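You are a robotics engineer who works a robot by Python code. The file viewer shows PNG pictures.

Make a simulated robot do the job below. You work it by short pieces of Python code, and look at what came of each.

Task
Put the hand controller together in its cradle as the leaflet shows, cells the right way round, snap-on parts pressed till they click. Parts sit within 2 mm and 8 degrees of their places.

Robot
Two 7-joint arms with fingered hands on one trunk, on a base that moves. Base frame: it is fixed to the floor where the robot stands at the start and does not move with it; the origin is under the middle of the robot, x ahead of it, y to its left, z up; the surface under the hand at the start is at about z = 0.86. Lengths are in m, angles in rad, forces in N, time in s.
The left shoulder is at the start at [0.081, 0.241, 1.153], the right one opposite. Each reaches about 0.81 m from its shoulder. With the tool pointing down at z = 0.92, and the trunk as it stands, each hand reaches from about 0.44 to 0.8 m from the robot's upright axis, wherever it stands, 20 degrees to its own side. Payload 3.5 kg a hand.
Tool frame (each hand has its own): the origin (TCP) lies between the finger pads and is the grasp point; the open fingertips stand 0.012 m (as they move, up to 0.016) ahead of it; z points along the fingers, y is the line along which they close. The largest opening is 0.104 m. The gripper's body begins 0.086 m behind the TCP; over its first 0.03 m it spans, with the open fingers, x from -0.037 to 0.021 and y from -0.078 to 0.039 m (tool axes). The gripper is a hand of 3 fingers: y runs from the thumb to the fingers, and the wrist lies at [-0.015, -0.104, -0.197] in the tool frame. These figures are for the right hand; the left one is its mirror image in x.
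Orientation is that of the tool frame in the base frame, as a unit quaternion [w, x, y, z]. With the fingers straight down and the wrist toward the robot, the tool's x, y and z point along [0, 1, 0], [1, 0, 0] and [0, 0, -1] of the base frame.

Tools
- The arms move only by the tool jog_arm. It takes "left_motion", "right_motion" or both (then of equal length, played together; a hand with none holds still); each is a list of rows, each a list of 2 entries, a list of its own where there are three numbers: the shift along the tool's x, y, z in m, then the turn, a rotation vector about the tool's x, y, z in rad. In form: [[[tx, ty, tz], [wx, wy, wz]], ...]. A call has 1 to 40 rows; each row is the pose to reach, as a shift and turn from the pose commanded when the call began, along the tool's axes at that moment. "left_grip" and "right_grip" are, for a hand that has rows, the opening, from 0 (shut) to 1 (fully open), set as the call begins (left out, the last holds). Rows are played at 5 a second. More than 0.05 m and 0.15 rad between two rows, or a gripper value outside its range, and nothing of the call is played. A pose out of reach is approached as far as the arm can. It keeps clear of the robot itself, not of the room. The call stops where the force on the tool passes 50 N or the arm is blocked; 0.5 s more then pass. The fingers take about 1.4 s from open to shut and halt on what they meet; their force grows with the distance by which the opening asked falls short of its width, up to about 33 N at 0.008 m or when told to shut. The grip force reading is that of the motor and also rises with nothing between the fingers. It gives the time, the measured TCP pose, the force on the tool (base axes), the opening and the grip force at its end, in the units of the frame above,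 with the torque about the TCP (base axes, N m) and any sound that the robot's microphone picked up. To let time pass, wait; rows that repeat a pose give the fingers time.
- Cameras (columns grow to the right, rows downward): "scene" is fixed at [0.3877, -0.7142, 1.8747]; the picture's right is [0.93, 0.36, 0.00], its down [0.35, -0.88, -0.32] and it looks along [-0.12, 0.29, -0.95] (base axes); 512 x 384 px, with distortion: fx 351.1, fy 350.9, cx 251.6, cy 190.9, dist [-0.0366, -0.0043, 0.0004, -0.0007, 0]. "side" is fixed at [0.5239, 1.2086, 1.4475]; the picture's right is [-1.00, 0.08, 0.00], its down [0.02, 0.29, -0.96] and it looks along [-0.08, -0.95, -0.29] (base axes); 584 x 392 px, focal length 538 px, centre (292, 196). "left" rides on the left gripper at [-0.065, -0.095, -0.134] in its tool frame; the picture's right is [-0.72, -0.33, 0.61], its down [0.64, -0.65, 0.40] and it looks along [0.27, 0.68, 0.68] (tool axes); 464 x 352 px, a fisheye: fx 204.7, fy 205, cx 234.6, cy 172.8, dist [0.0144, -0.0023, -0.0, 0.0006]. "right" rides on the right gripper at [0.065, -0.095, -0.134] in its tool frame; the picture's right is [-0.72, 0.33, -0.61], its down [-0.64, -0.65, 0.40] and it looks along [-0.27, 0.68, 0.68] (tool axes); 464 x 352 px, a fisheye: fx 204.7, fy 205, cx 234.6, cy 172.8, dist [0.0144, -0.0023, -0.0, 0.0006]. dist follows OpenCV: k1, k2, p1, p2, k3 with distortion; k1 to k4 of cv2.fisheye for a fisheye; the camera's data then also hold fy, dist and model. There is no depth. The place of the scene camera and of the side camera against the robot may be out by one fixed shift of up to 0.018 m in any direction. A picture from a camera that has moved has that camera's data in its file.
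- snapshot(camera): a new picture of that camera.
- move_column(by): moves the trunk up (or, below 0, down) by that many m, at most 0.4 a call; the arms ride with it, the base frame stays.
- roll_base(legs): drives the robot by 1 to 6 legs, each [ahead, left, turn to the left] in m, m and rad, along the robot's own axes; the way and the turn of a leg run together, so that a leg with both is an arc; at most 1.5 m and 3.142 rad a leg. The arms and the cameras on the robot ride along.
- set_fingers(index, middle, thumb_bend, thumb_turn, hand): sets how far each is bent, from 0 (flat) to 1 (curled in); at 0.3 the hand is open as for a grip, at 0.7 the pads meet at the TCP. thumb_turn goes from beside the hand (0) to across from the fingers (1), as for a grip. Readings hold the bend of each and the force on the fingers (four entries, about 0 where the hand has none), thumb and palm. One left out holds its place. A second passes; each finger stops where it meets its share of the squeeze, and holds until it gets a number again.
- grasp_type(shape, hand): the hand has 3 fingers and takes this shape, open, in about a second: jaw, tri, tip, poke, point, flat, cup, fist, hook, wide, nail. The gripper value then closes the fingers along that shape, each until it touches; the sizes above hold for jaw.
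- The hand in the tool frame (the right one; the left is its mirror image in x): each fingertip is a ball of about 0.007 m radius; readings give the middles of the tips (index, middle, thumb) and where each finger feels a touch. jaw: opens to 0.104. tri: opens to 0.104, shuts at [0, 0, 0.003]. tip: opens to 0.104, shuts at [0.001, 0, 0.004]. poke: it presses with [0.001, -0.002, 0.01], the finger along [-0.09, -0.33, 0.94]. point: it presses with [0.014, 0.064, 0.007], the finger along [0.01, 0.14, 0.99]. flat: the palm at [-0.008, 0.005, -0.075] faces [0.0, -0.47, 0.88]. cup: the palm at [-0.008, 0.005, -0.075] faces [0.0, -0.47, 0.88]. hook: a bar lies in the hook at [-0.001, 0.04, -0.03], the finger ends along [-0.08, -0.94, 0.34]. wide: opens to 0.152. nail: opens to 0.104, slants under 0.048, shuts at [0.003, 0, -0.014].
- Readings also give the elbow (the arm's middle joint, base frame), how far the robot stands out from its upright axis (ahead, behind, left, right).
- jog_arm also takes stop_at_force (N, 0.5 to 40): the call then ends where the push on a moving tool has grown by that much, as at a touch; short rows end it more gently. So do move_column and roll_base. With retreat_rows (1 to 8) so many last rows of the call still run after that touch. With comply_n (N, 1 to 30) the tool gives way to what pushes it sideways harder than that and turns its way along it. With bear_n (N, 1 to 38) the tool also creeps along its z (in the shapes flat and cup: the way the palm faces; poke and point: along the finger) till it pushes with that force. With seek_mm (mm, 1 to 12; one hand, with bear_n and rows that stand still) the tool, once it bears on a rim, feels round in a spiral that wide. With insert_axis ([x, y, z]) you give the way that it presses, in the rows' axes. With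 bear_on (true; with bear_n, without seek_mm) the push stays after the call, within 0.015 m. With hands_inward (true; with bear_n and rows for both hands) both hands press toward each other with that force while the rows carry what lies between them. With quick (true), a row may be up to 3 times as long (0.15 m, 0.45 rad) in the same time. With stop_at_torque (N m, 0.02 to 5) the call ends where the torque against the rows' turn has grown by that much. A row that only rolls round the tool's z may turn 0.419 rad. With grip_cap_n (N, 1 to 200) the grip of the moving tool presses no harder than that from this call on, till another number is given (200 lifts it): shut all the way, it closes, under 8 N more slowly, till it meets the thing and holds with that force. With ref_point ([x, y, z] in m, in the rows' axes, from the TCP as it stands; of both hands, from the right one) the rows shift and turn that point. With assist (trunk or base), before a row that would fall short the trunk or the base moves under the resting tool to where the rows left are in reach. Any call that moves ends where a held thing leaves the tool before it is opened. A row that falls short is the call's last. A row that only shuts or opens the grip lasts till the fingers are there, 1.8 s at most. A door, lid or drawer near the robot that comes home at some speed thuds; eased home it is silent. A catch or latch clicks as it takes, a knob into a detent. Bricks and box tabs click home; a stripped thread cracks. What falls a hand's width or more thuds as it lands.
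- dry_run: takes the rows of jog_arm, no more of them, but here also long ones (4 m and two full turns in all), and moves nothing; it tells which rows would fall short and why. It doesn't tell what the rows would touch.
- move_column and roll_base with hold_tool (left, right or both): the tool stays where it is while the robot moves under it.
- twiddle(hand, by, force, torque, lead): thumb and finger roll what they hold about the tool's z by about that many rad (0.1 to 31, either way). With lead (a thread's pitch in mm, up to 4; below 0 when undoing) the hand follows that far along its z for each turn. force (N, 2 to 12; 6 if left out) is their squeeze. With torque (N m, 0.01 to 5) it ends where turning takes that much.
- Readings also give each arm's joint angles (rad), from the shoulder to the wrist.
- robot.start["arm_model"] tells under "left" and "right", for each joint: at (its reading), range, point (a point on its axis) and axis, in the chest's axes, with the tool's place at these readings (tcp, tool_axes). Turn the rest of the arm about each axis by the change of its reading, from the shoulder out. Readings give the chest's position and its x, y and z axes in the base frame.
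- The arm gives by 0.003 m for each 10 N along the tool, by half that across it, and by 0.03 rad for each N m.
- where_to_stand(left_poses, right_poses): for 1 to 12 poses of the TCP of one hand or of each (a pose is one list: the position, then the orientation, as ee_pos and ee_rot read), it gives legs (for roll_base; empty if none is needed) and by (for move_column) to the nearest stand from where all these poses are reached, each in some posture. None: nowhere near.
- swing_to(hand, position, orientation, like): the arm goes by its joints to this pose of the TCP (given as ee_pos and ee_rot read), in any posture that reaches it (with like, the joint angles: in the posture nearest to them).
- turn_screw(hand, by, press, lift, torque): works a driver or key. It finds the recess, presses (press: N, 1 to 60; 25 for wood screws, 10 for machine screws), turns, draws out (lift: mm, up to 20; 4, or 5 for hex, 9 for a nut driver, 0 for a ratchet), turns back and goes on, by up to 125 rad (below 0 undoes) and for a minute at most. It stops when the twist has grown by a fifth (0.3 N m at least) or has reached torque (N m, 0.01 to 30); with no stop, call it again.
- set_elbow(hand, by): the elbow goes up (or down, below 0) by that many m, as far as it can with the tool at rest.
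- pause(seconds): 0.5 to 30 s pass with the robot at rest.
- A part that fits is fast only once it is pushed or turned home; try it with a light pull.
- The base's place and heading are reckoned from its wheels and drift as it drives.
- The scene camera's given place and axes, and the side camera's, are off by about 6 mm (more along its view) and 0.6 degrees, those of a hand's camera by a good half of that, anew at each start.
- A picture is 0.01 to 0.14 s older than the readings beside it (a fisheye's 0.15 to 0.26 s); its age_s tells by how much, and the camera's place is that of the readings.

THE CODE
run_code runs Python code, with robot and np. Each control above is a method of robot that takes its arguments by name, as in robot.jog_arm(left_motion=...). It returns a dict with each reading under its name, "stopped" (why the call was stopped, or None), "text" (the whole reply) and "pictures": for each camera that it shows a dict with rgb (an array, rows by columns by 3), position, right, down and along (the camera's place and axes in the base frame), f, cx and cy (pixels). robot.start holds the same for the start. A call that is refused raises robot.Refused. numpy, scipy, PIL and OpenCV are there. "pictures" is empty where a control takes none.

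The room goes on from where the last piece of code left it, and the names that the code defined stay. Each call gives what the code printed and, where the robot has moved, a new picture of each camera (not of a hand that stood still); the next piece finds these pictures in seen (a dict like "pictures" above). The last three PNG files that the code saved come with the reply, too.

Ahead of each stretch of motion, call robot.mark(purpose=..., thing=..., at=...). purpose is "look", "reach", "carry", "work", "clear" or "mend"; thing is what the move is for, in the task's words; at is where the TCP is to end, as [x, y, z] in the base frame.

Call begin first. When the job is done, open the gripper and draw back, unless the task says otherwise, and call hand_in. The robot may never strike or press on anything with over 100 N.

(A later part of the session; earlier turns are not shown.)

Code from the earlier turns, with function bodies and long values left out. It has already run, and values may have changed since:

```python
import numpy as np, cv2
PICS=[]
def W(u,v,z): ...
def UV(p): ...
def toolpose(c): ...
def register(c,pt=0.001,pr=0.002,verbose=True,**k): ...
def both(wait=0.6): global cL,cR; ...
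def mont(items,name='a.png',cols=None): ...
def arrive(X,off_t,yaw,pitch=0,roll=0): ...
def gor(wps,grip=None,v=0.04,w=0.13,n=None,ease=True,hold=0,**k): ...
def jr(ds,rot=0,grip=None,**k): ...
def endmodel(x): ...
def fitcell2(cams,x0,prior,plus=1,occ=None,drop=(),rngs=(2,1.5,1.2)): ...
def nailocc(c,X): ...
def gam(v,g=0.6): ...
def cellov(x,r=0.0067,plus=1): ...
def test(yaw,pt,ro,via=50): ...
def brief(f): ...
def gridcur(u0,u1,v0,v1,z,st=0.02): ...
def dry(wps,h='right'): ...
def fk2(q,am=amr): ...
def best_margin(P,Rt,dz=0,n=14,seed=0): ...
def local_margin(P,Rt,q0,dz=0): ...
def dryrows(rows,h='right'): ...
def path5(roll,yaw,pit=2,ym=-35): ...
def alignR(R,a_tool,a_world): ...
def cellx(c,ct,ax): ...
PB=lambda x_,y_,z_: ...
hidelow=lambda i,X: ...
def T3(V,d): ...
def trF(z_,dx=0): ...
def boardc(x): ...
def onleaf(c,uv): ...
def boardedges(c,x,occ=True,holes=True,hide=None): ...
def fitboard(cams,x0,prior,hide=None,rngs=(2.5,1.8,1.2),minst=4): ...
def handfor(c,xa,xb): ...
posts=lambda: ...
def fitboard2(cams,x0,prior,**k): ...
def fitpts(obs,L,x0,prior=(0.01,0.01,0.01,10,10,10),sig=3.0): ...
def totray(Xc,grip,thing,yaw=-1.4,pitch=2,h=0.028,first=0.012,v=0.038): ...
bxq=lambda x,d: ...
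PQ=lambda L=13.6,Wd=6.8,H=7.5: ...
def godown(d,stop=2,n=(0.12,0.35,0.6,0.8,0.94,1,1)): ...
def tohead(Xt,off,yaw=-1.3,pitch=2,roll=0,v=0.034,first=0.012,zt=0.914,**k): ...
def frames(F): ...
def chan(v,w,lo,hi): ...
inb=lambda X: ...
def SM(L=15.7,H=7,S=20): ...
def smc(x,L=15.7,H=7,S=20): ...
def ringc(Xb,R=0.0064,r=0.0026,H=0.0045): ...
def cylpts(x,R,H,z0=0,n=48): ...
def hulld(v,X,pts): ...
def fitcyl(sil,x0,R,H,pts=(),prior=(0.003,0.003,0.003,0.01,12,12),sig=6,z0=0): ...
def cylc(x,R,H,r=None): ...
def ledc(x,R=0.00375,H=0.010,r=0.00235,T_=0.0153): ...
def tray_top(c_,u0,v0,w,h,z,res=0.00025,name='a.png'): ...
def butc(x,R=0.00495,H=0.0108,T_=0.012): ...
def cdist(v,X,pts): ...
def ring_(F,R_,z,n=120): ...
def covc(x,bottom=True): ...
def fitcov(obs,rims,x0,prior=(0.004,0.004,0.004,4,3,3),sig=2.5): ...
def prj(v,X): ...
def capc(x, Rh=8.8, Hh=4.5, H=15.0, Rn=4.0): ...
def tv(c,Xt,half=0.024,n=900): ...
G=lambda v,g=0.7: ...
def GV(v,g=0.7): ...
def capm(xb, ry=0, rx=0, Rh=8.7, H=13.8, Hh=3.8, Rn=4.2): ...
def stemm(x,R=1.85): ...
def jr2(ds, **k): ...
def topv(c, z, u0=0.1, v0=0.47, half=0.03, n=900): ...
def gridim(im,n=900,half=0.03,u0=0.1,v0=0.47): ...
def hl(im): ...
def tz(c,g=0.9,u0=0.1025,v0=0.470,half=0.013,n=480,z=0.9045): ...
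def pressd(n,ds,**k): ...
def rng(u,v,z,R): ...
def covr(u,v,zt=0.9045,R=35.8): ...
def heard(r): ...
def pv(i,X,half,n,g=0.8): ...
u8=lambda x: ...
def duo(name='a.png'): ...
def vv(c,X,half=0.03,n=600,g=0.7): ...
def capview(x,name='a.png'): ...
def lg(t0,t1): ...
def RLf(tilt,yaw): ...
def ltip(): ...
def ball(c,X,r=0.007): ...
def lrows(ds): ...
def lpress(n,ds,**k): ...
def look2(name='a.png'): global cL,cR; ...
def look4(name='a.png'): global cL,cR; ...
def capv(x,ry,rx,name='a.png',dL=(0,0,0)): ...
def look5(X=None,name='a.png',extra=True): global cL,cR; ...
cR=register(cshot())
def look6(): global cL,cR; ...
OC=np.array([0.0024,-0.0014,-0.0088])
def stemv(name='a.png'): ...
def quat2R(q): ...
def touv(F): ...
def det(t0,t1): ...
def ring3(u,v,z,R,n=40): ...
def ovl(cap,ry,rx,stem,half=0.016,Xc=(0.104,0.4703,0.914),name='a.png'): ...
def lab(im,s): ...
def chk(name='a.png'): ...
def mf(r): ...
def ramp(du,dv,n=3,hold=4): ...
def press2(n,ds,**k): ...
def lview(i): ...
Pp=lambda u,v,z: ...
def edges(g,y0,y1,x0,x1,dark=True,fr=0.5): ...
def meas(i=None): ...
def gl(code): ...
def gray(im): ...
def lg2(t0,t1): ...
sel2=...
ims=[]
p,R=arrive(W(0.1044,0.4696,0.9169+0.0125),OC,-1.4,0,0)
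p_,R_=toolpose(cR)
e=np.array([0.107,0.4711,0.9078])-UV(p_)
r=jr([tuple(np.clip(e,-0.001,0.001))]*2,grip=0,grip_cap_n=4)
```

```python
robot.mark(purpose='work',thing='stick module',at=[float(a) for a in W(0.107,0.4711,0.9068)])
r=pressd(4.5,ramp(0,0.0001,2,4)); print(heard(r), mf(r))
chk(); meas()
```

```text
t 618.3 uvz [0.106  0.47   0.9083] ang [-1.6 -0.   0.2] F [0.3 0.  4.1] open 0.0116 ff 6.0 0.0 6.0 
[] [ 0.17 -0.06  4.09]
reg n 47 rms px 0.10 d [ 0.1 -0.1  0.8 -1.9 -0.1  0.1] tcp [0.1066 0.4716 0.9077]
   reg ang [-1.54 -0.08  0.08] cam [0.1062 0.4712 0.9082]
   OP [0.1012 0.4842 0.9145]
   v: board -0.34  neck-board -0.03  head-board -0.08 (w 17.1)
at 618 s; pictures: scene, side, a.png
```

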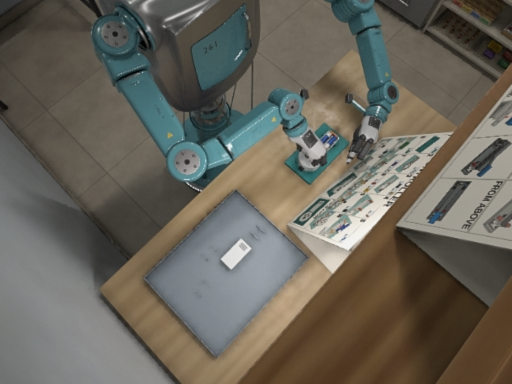

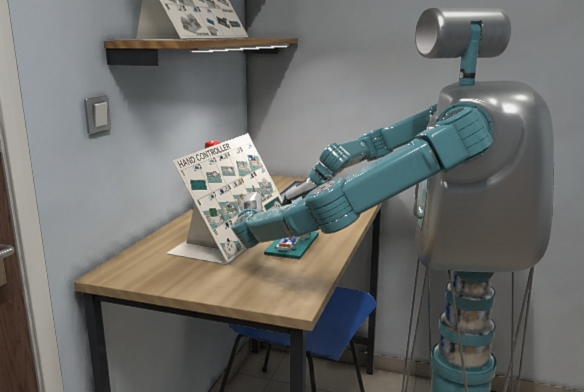

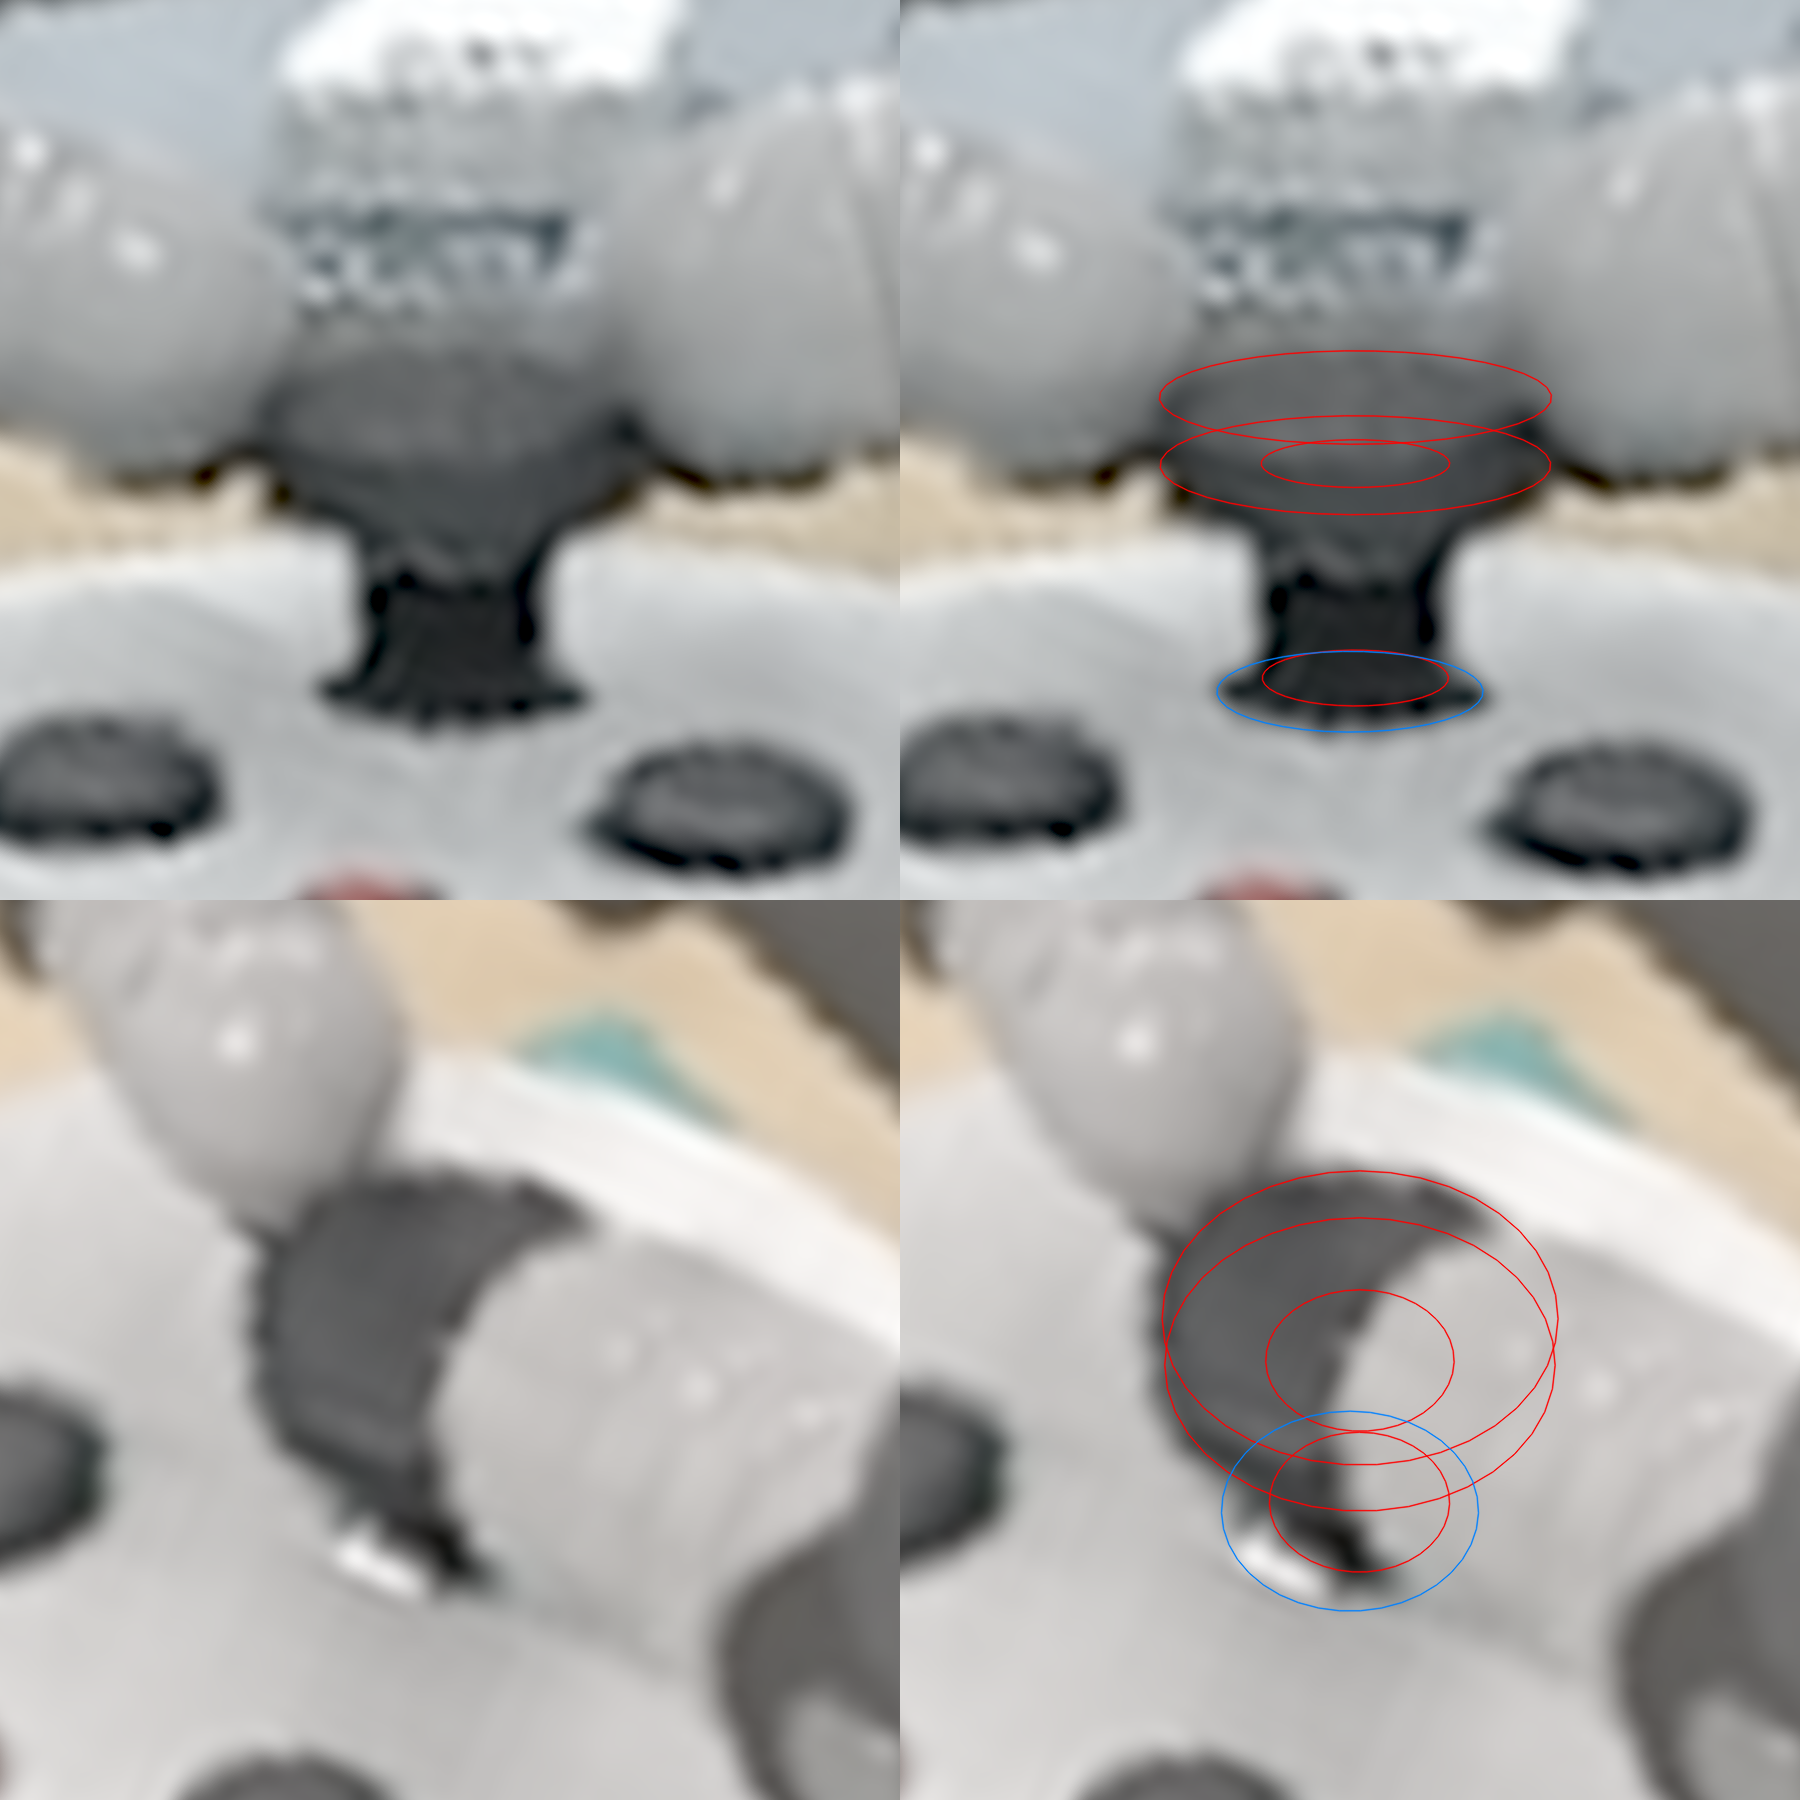

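```python
def twist(n,degs,off=(-0.0026,-0.001)):
    ds=[]
    for a in degs:
        c,s_=np.cos(np.radians(a)),np.sin(np.radians(a))
        ds.append((off[0]-(c*off[0]-s_*off[1]),off[1]-(s_*off[0]+c*off[1]),0,a))
    return pressd(n,ds)
r=twist(4,[1,2.4,3.8,5,5,5]); print(heard(r), mf(r), r['right_wrist_torque'])
if not heard(r):
    both(0.4); meas()
    r=twist(4,[-1.5,-3.5,-5.5,-7.2,-8.8,-10,-10,-10]); print(heard(r), mf(r), r['right_wrist_torque'])
chk(); meas()
```

```text
t 619.7 uvz [0.106  0.4709 0.907 ] ang [3.5 0.  0.3] F [0.6 0.6 4.6] open 0.0117 ff 6.1 0.1 6.1 
[] [-0.12 -0.49  3.83] [0.04, -0.03, -0.03]
reg n 48 rms px 0.13 d [-1.1 -1.2  0.7 -5.1 -1.  -1. ] tcp [0.1066 0.4721 0.9076]
   reg ang [3.42 0.05 0.13] cam [0.1075 0.4721 0.9086]
   v: board -0.25  neck-board 0.33  head-board 0.39 (w 17.3)
t 621.5 uvz [0.1068 0.472  0.9087] ang [-6.6  0.   0.4] F [ 0.8 -0.3  2. ] open 0.0117 ff 6.3 0.0 6.5 
[] [-0.42  0.29  4.05] [-0.02, -0.01, 0.02]
reg n 49 rms px 0.22 d [-0.6 -0.4  1.7 -0.1 -1.4 -5.1] tcp [0.1067 0.4714 0.9077]
   reg ang [-6.27  0.1   0.23] cam [0.1069 0.4702 0.9091]
   OP [0.1023 0.4845 0.9145]
   v: board -0.28  neck-board 0.13  head-board 0.19 (w 17.0)
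at 622 s; pictures: scene, right, side, a.png
```

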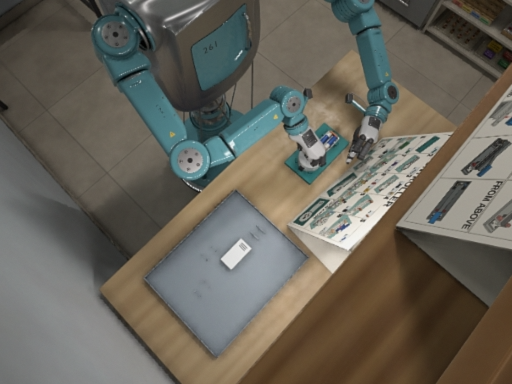

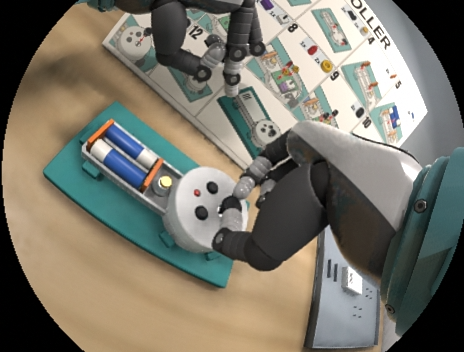

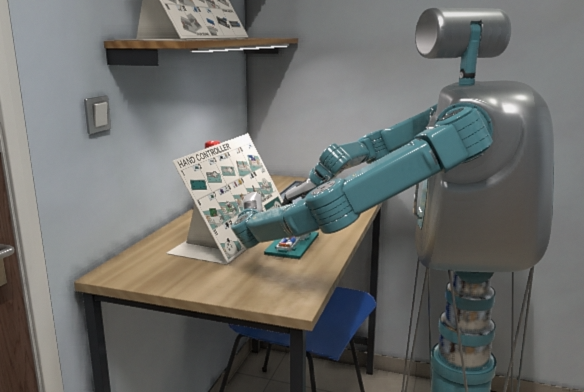

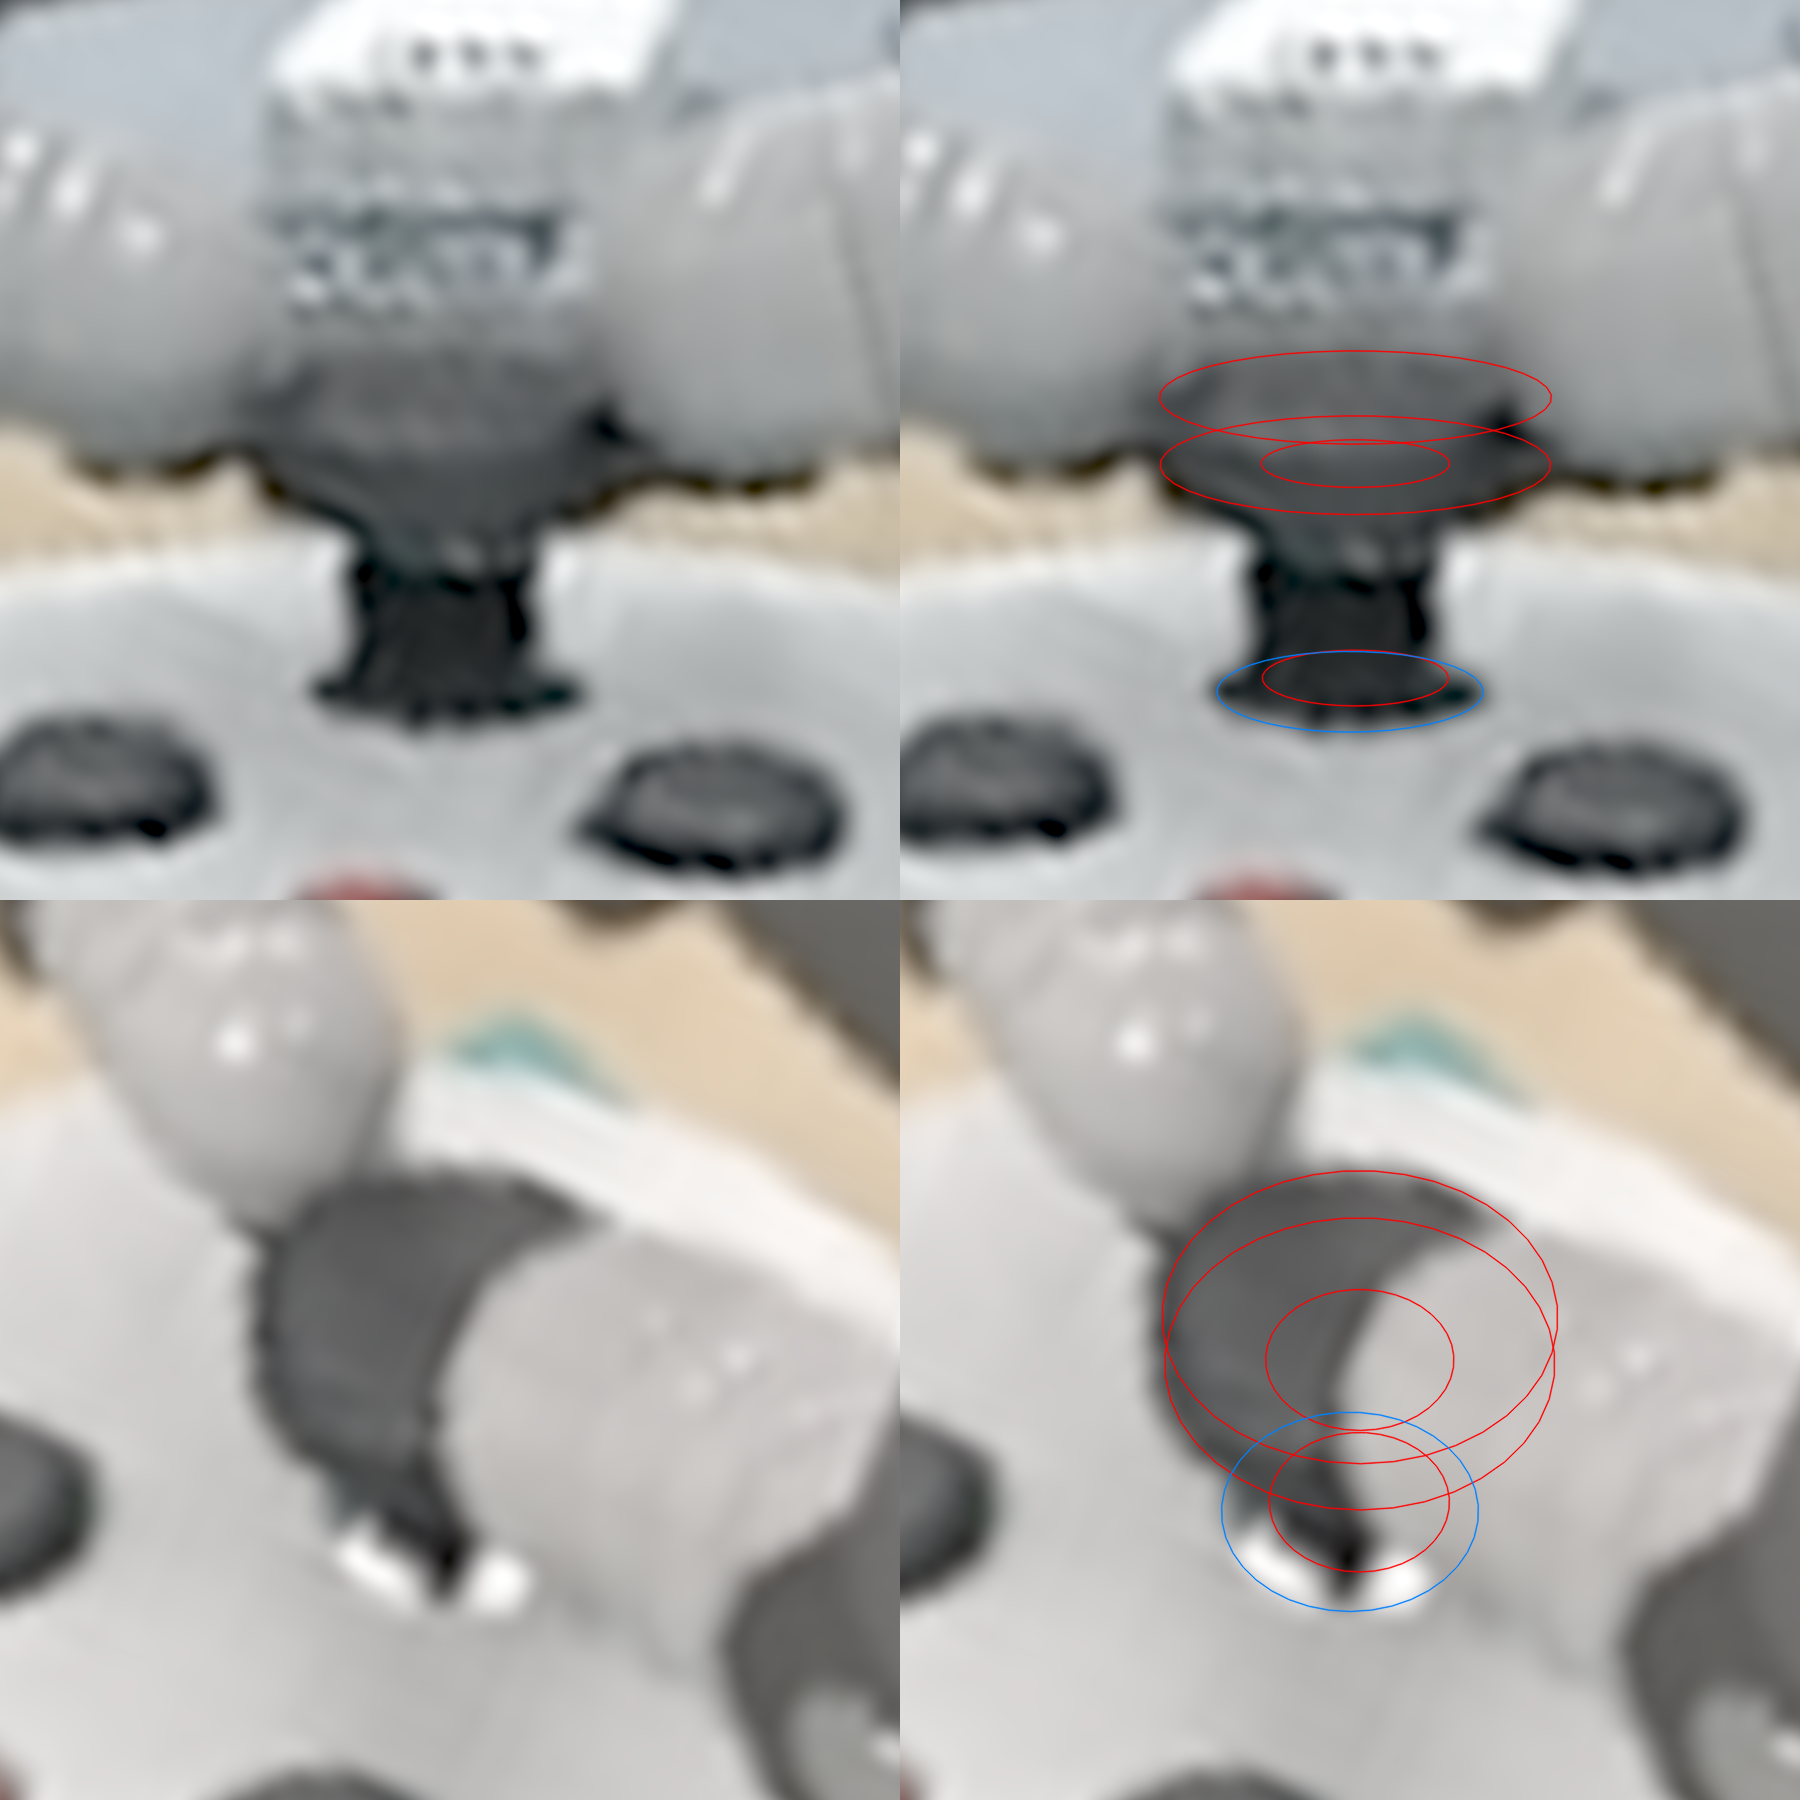

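```python
robot.mark(purpose='mend',thing='stick module',at=[float(a) for a in W(0.1068,0.4713,0.9105)])
r=jr([(0,0,0.001,1.2),(0,0,0.0022,2.8),(0,-0.0001,0.0034,4.2),(0,-0.0002,0.0044,5),(0,-0.0002,0.005,5),(0,-0.0002,0.005,5),(0,-0.0002,0.005,5)]); print(heard(r), mf(r))
chk(); meas()
```

```text
t 623.0 uvz [0.1072 0.4698 0.91  ] ang [-1.7  0.1  0.6] F [ 0.8  0.5 -0.3] open 0.0113 ff 4.2 0.0 4.4 
[] [-0.21  0.   -0.99]
reg n 49 rms px 0.12 d [-0.8 -0.7  1.  -0.4 -0.9 -0.1] tcp [0.107  0.4712 0.9107]
   reg ang [-1.62  0.01  0.39] cam [0.1077 0.4704 0.9116]
   OP [0.1015 0.4839 0.9176]
   v: board -0.20  neck-board -0.36  head-board -0.33 (w 9.5)
at 623 s; pictures: scene, right, side, a.png
```

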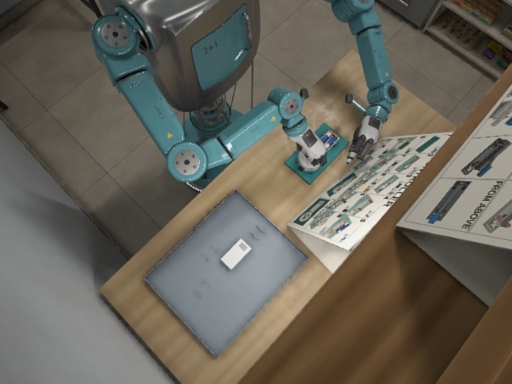

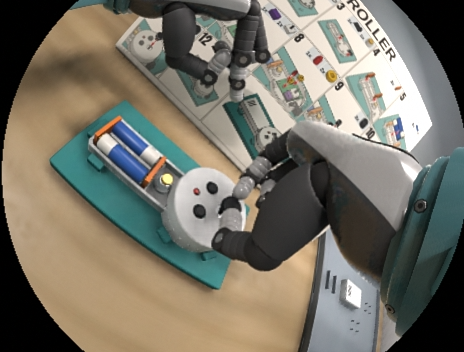

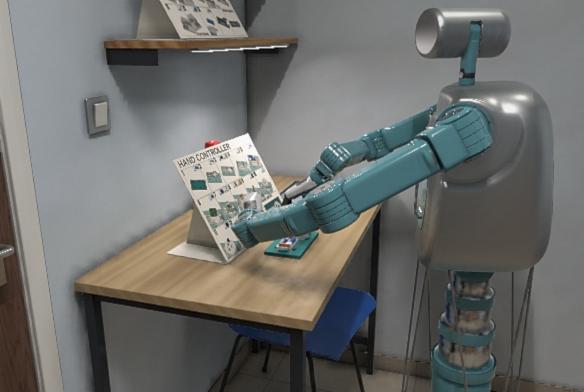

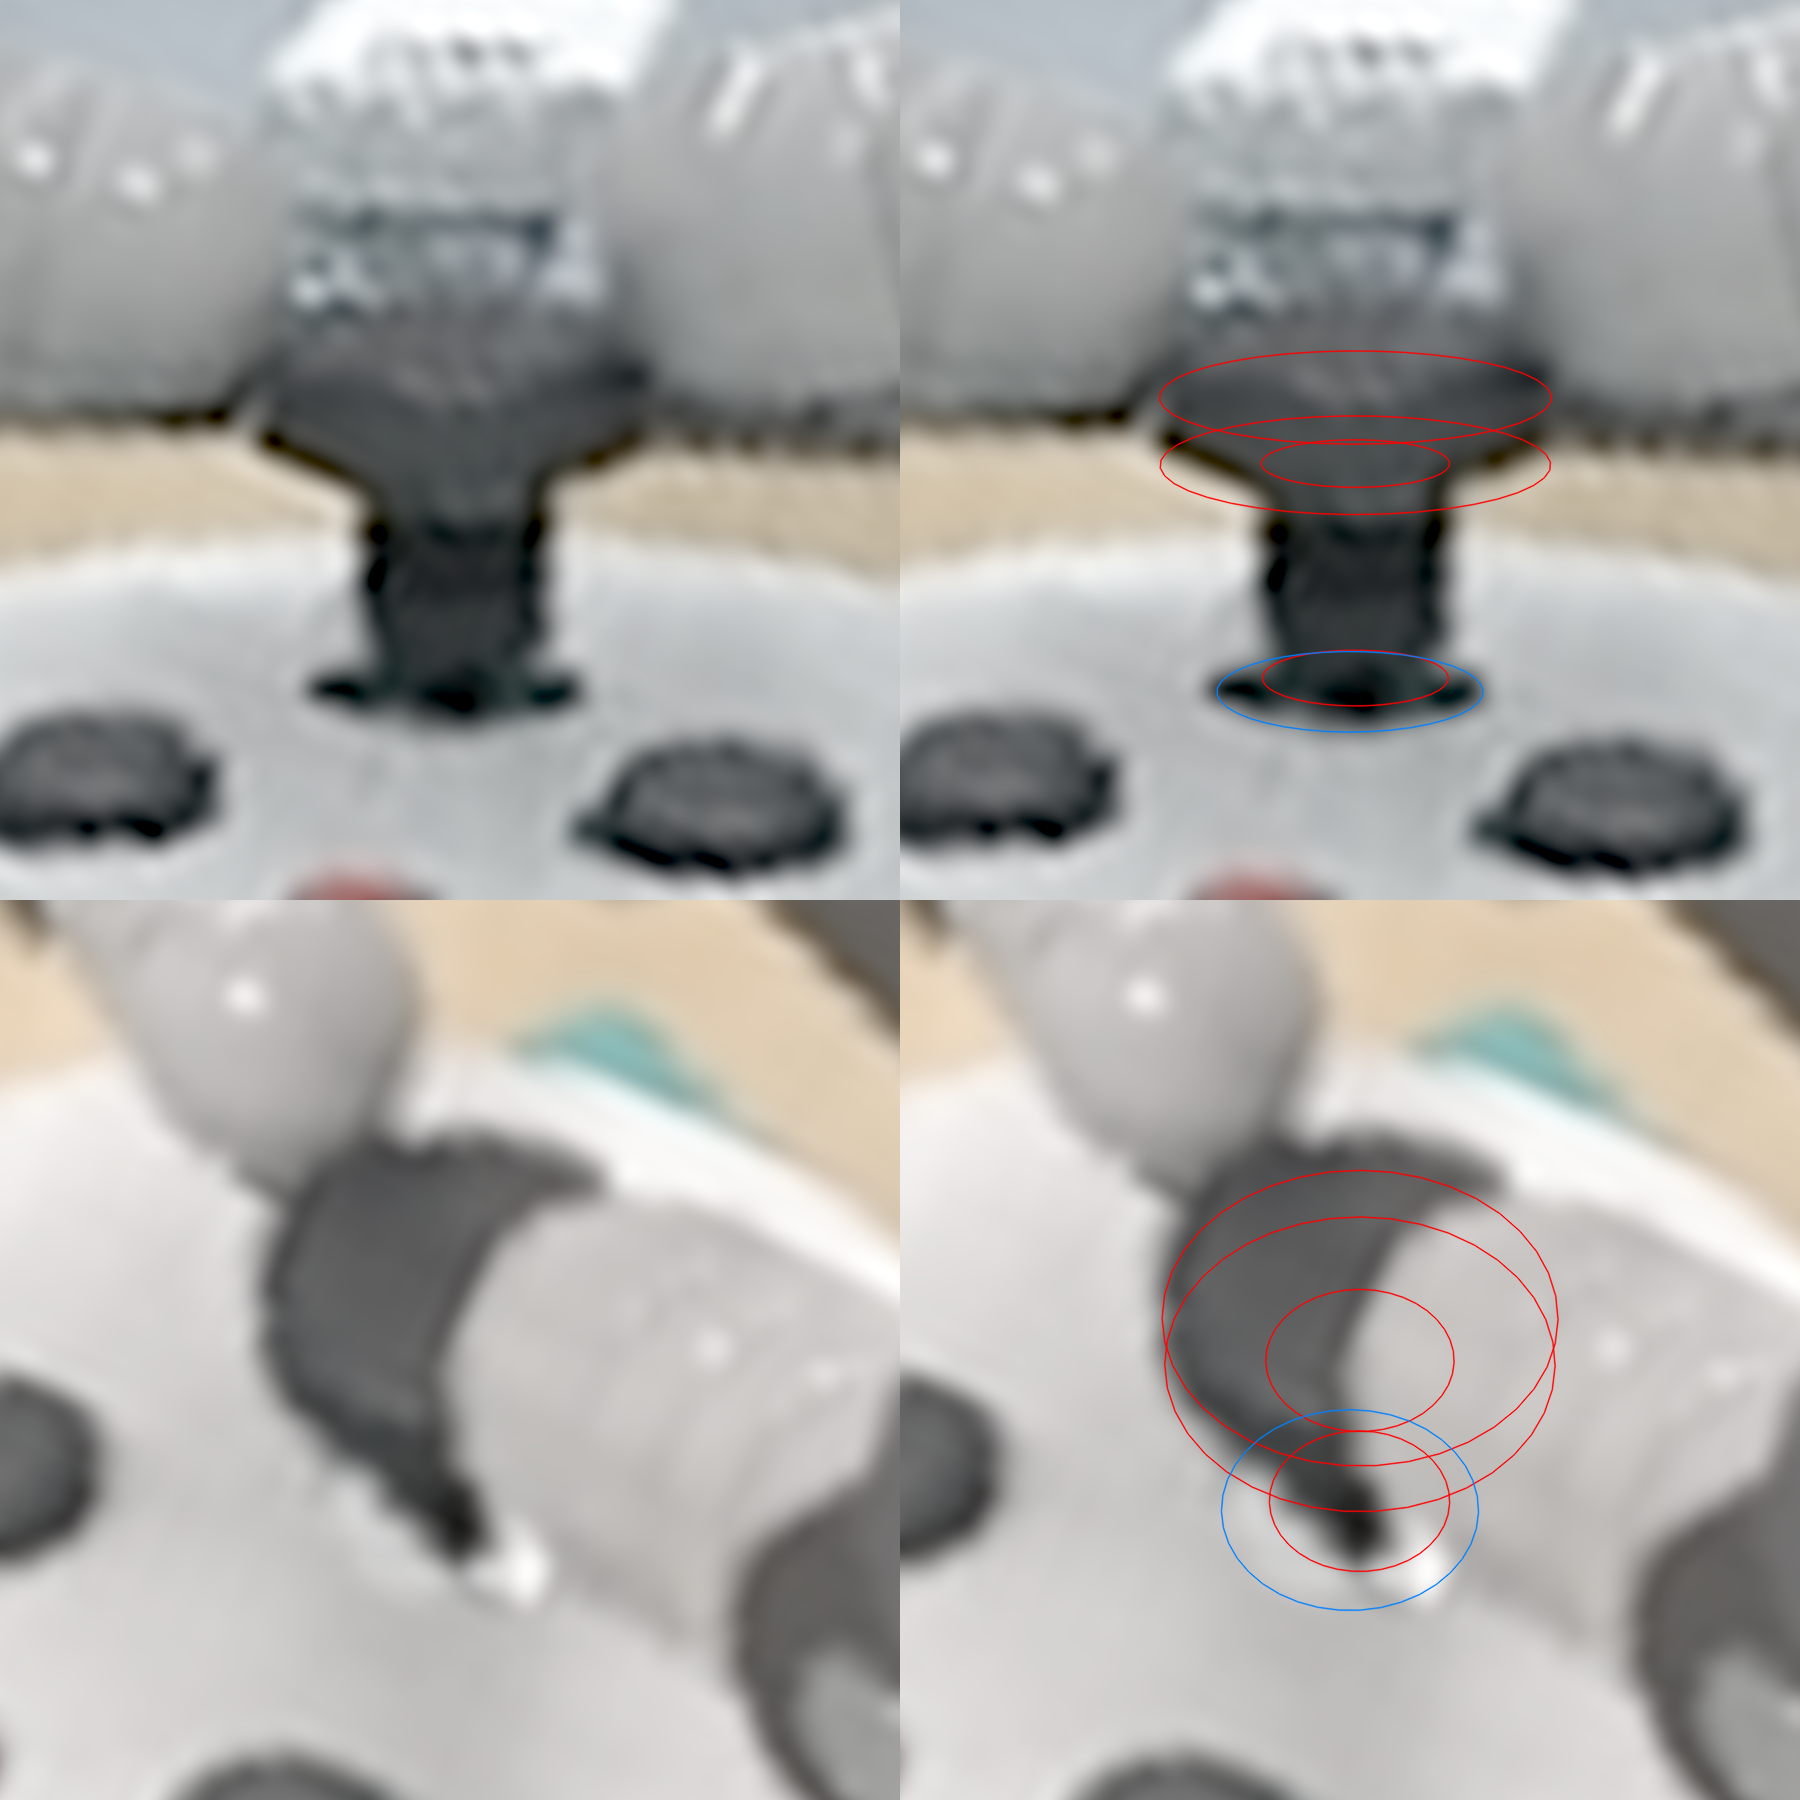

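```python
robot.mark(purpose='work',thing='stick module',at=[float(a) for a in W(0.107,0.4713,0.9085)])
r=jr([(0,0.0001,-0.0006),(0,0.0001,-0.0013),(0,0.0001,-0.0019),(0,0.0001,-0.0023),(0,0.0001,-0.0023),(0,0.0001,-0.0023),(0,0.0001,-0.0023)]); print(heard(r), mf(r))
chk(); meas()
```

```text
t 624.5 uvz [0.1056 0.4704 0.9099] ang [-1.7 -0.   0.6] F [0.  0.2 1.5] open 0.0113 ff 5.1 0.1 4.9 
[] [ 0.25 -0.27  2.06]
reg n 47 rms px 0.13 d [-0.3 -0.5  2.2 -0.8 -1.1 -0.4] tcp [0.1067 0.4715 0.9094]
   reg ang [-1.62 -0.01  0.43] cam [0.1066 0.4698 0.911 ]
   OP [0.1013 0.4841 0.9163]
   v: board -0.34  neck-board -0.18  head-board -0.25 (w 14.3)
at 625 s; pictures: scene, side, a.png
```

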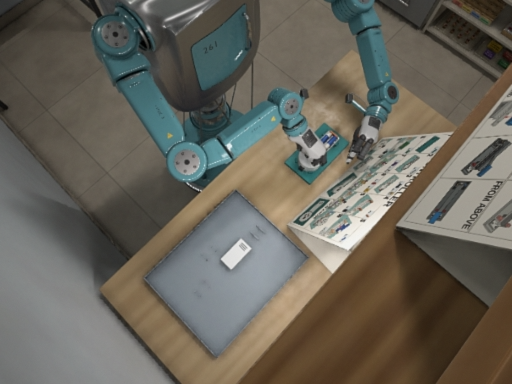

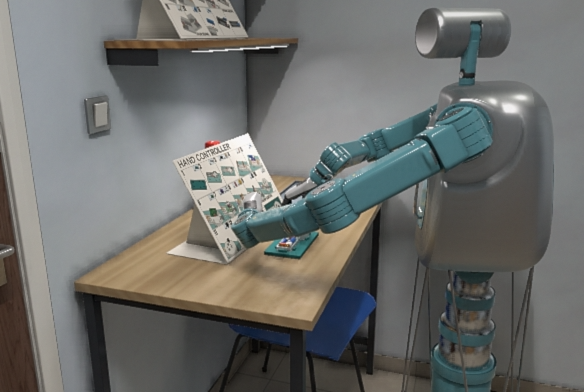

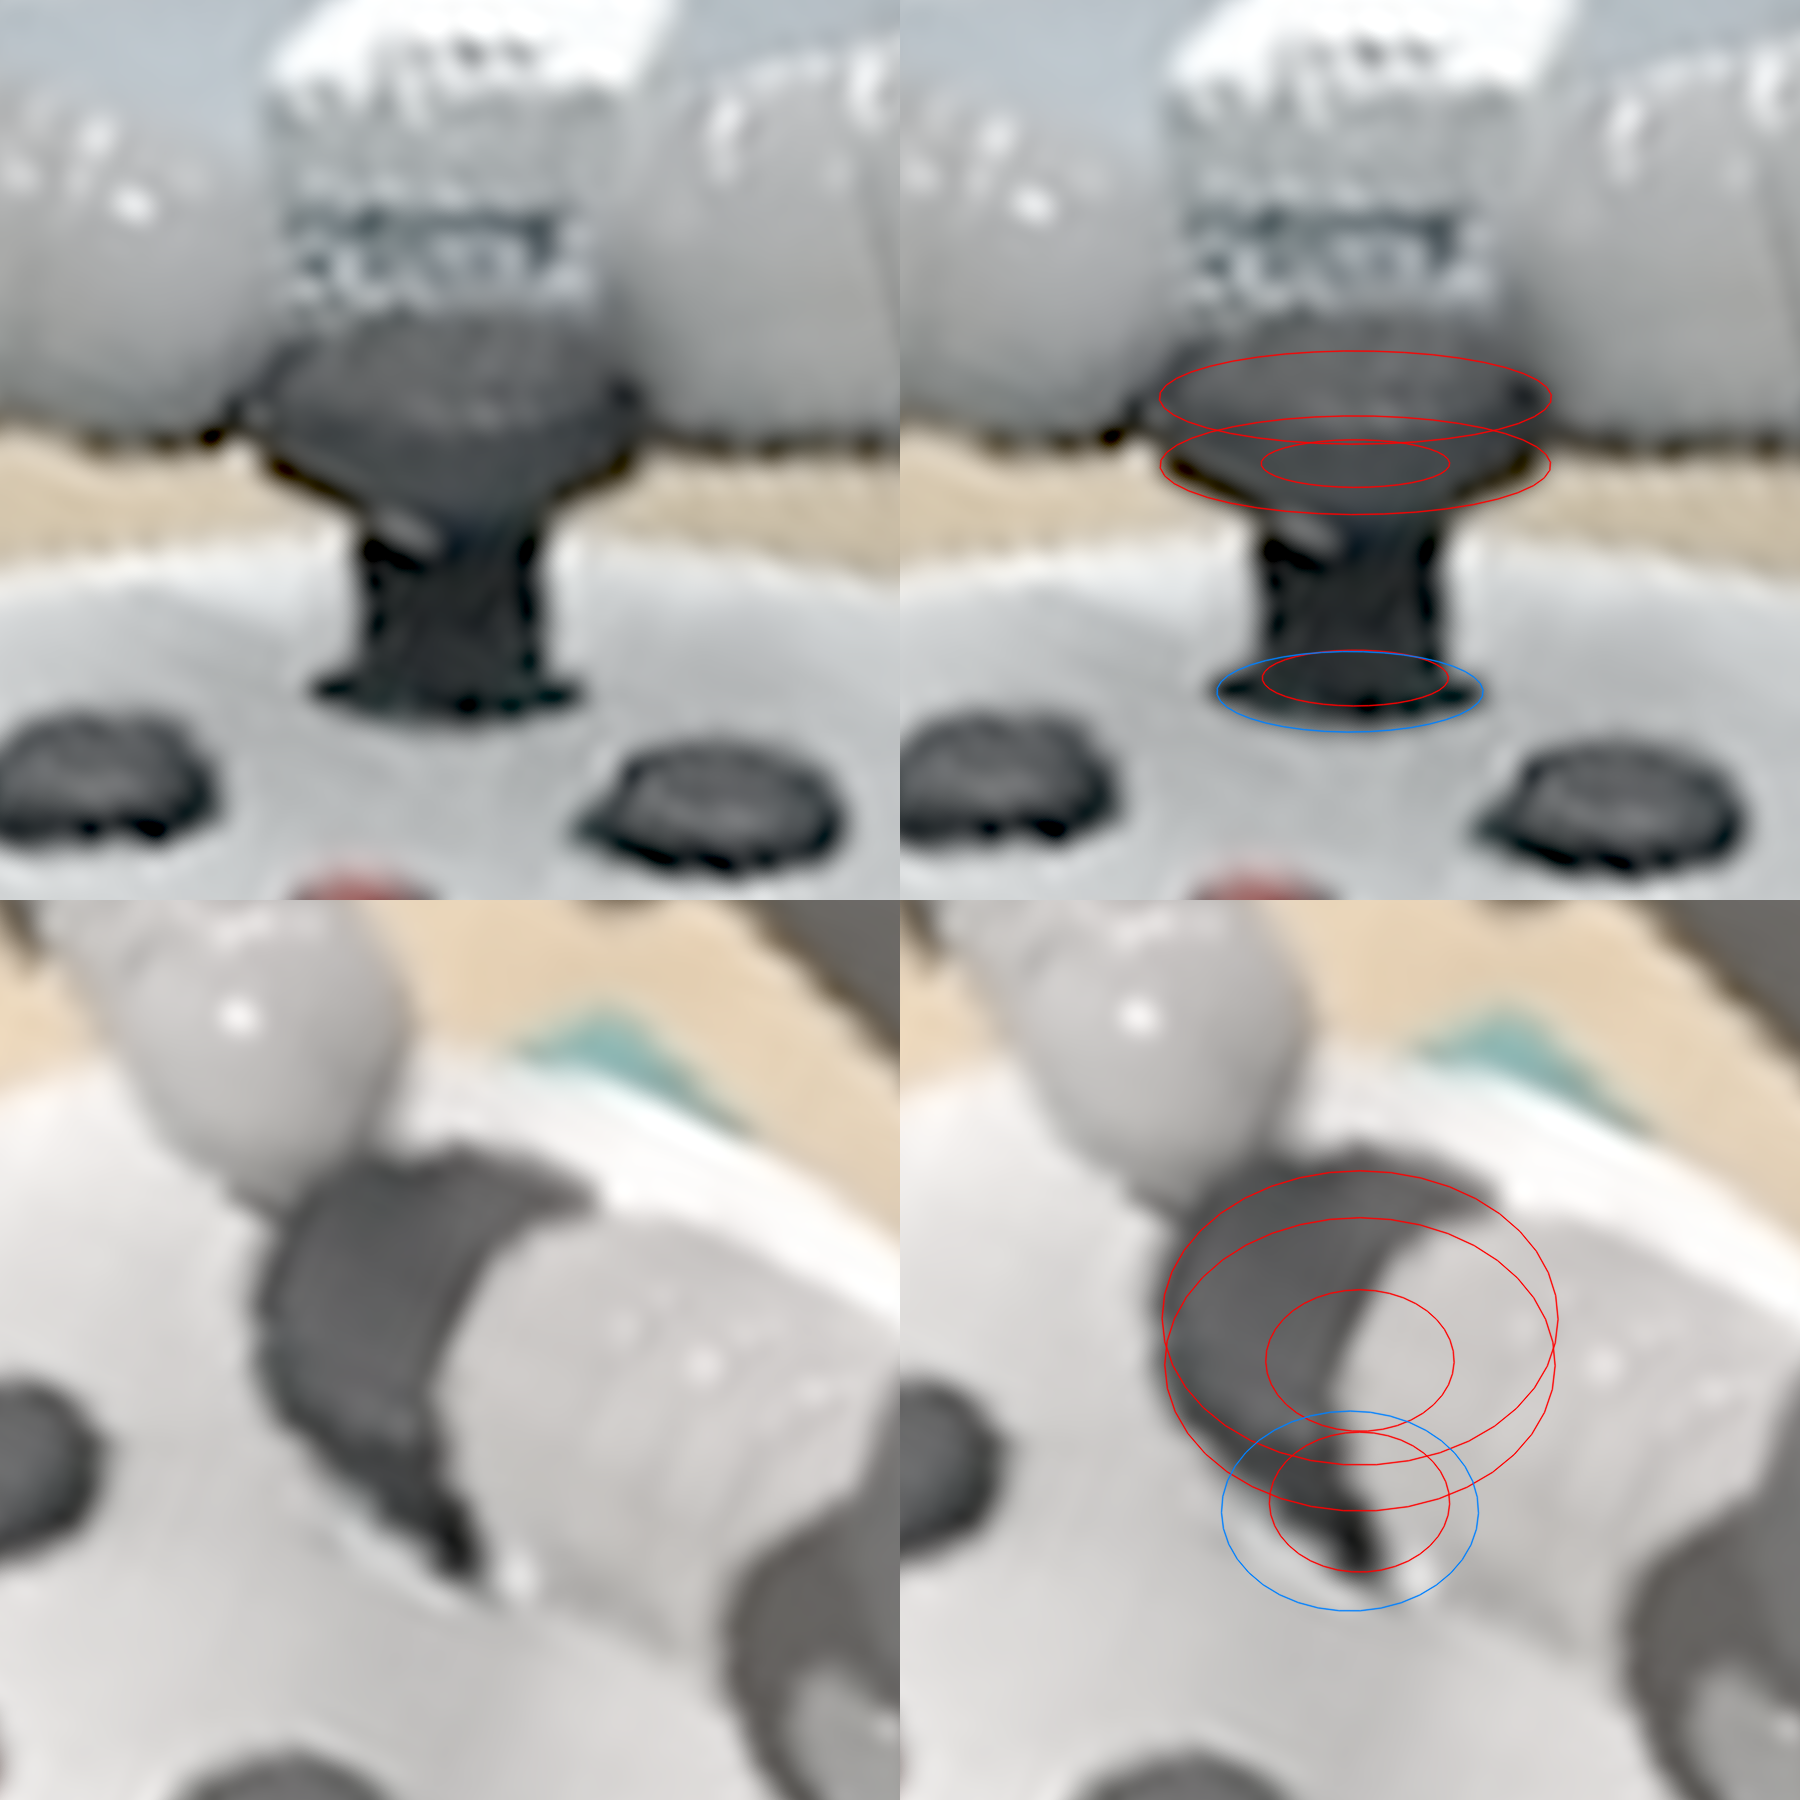

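```python
r=pressd(4.5,ramp(0.0001,0,2,4)); print(heard(r), mf(r))
chk(); meas()
```

```text
t 625.9 uvz [0.106  0.4712 0.9066] ang [-1.7  0.   0.7] F [ 1.2 -0.7  4. ] open 0.0114 ff 6.8 0.0 6.6 
[] [0.25 0.11 3.66]
reg n 47 rms px 0.10 d [ 0.  -0.5  1.4 -1.6 -1.   0.7] tcp [0.1067 0.4714 0.9077]
   reg ang [-1.62 -0.06  0.53] cam [0.1066 0.4705 0.9087]
   OP [0.1013 0.484  0.9147]
   v: board -0.39  neck-board -0.17  head-board -0.27 (w 17.3)
at 626 s; pictures: scene, side, a.png
```

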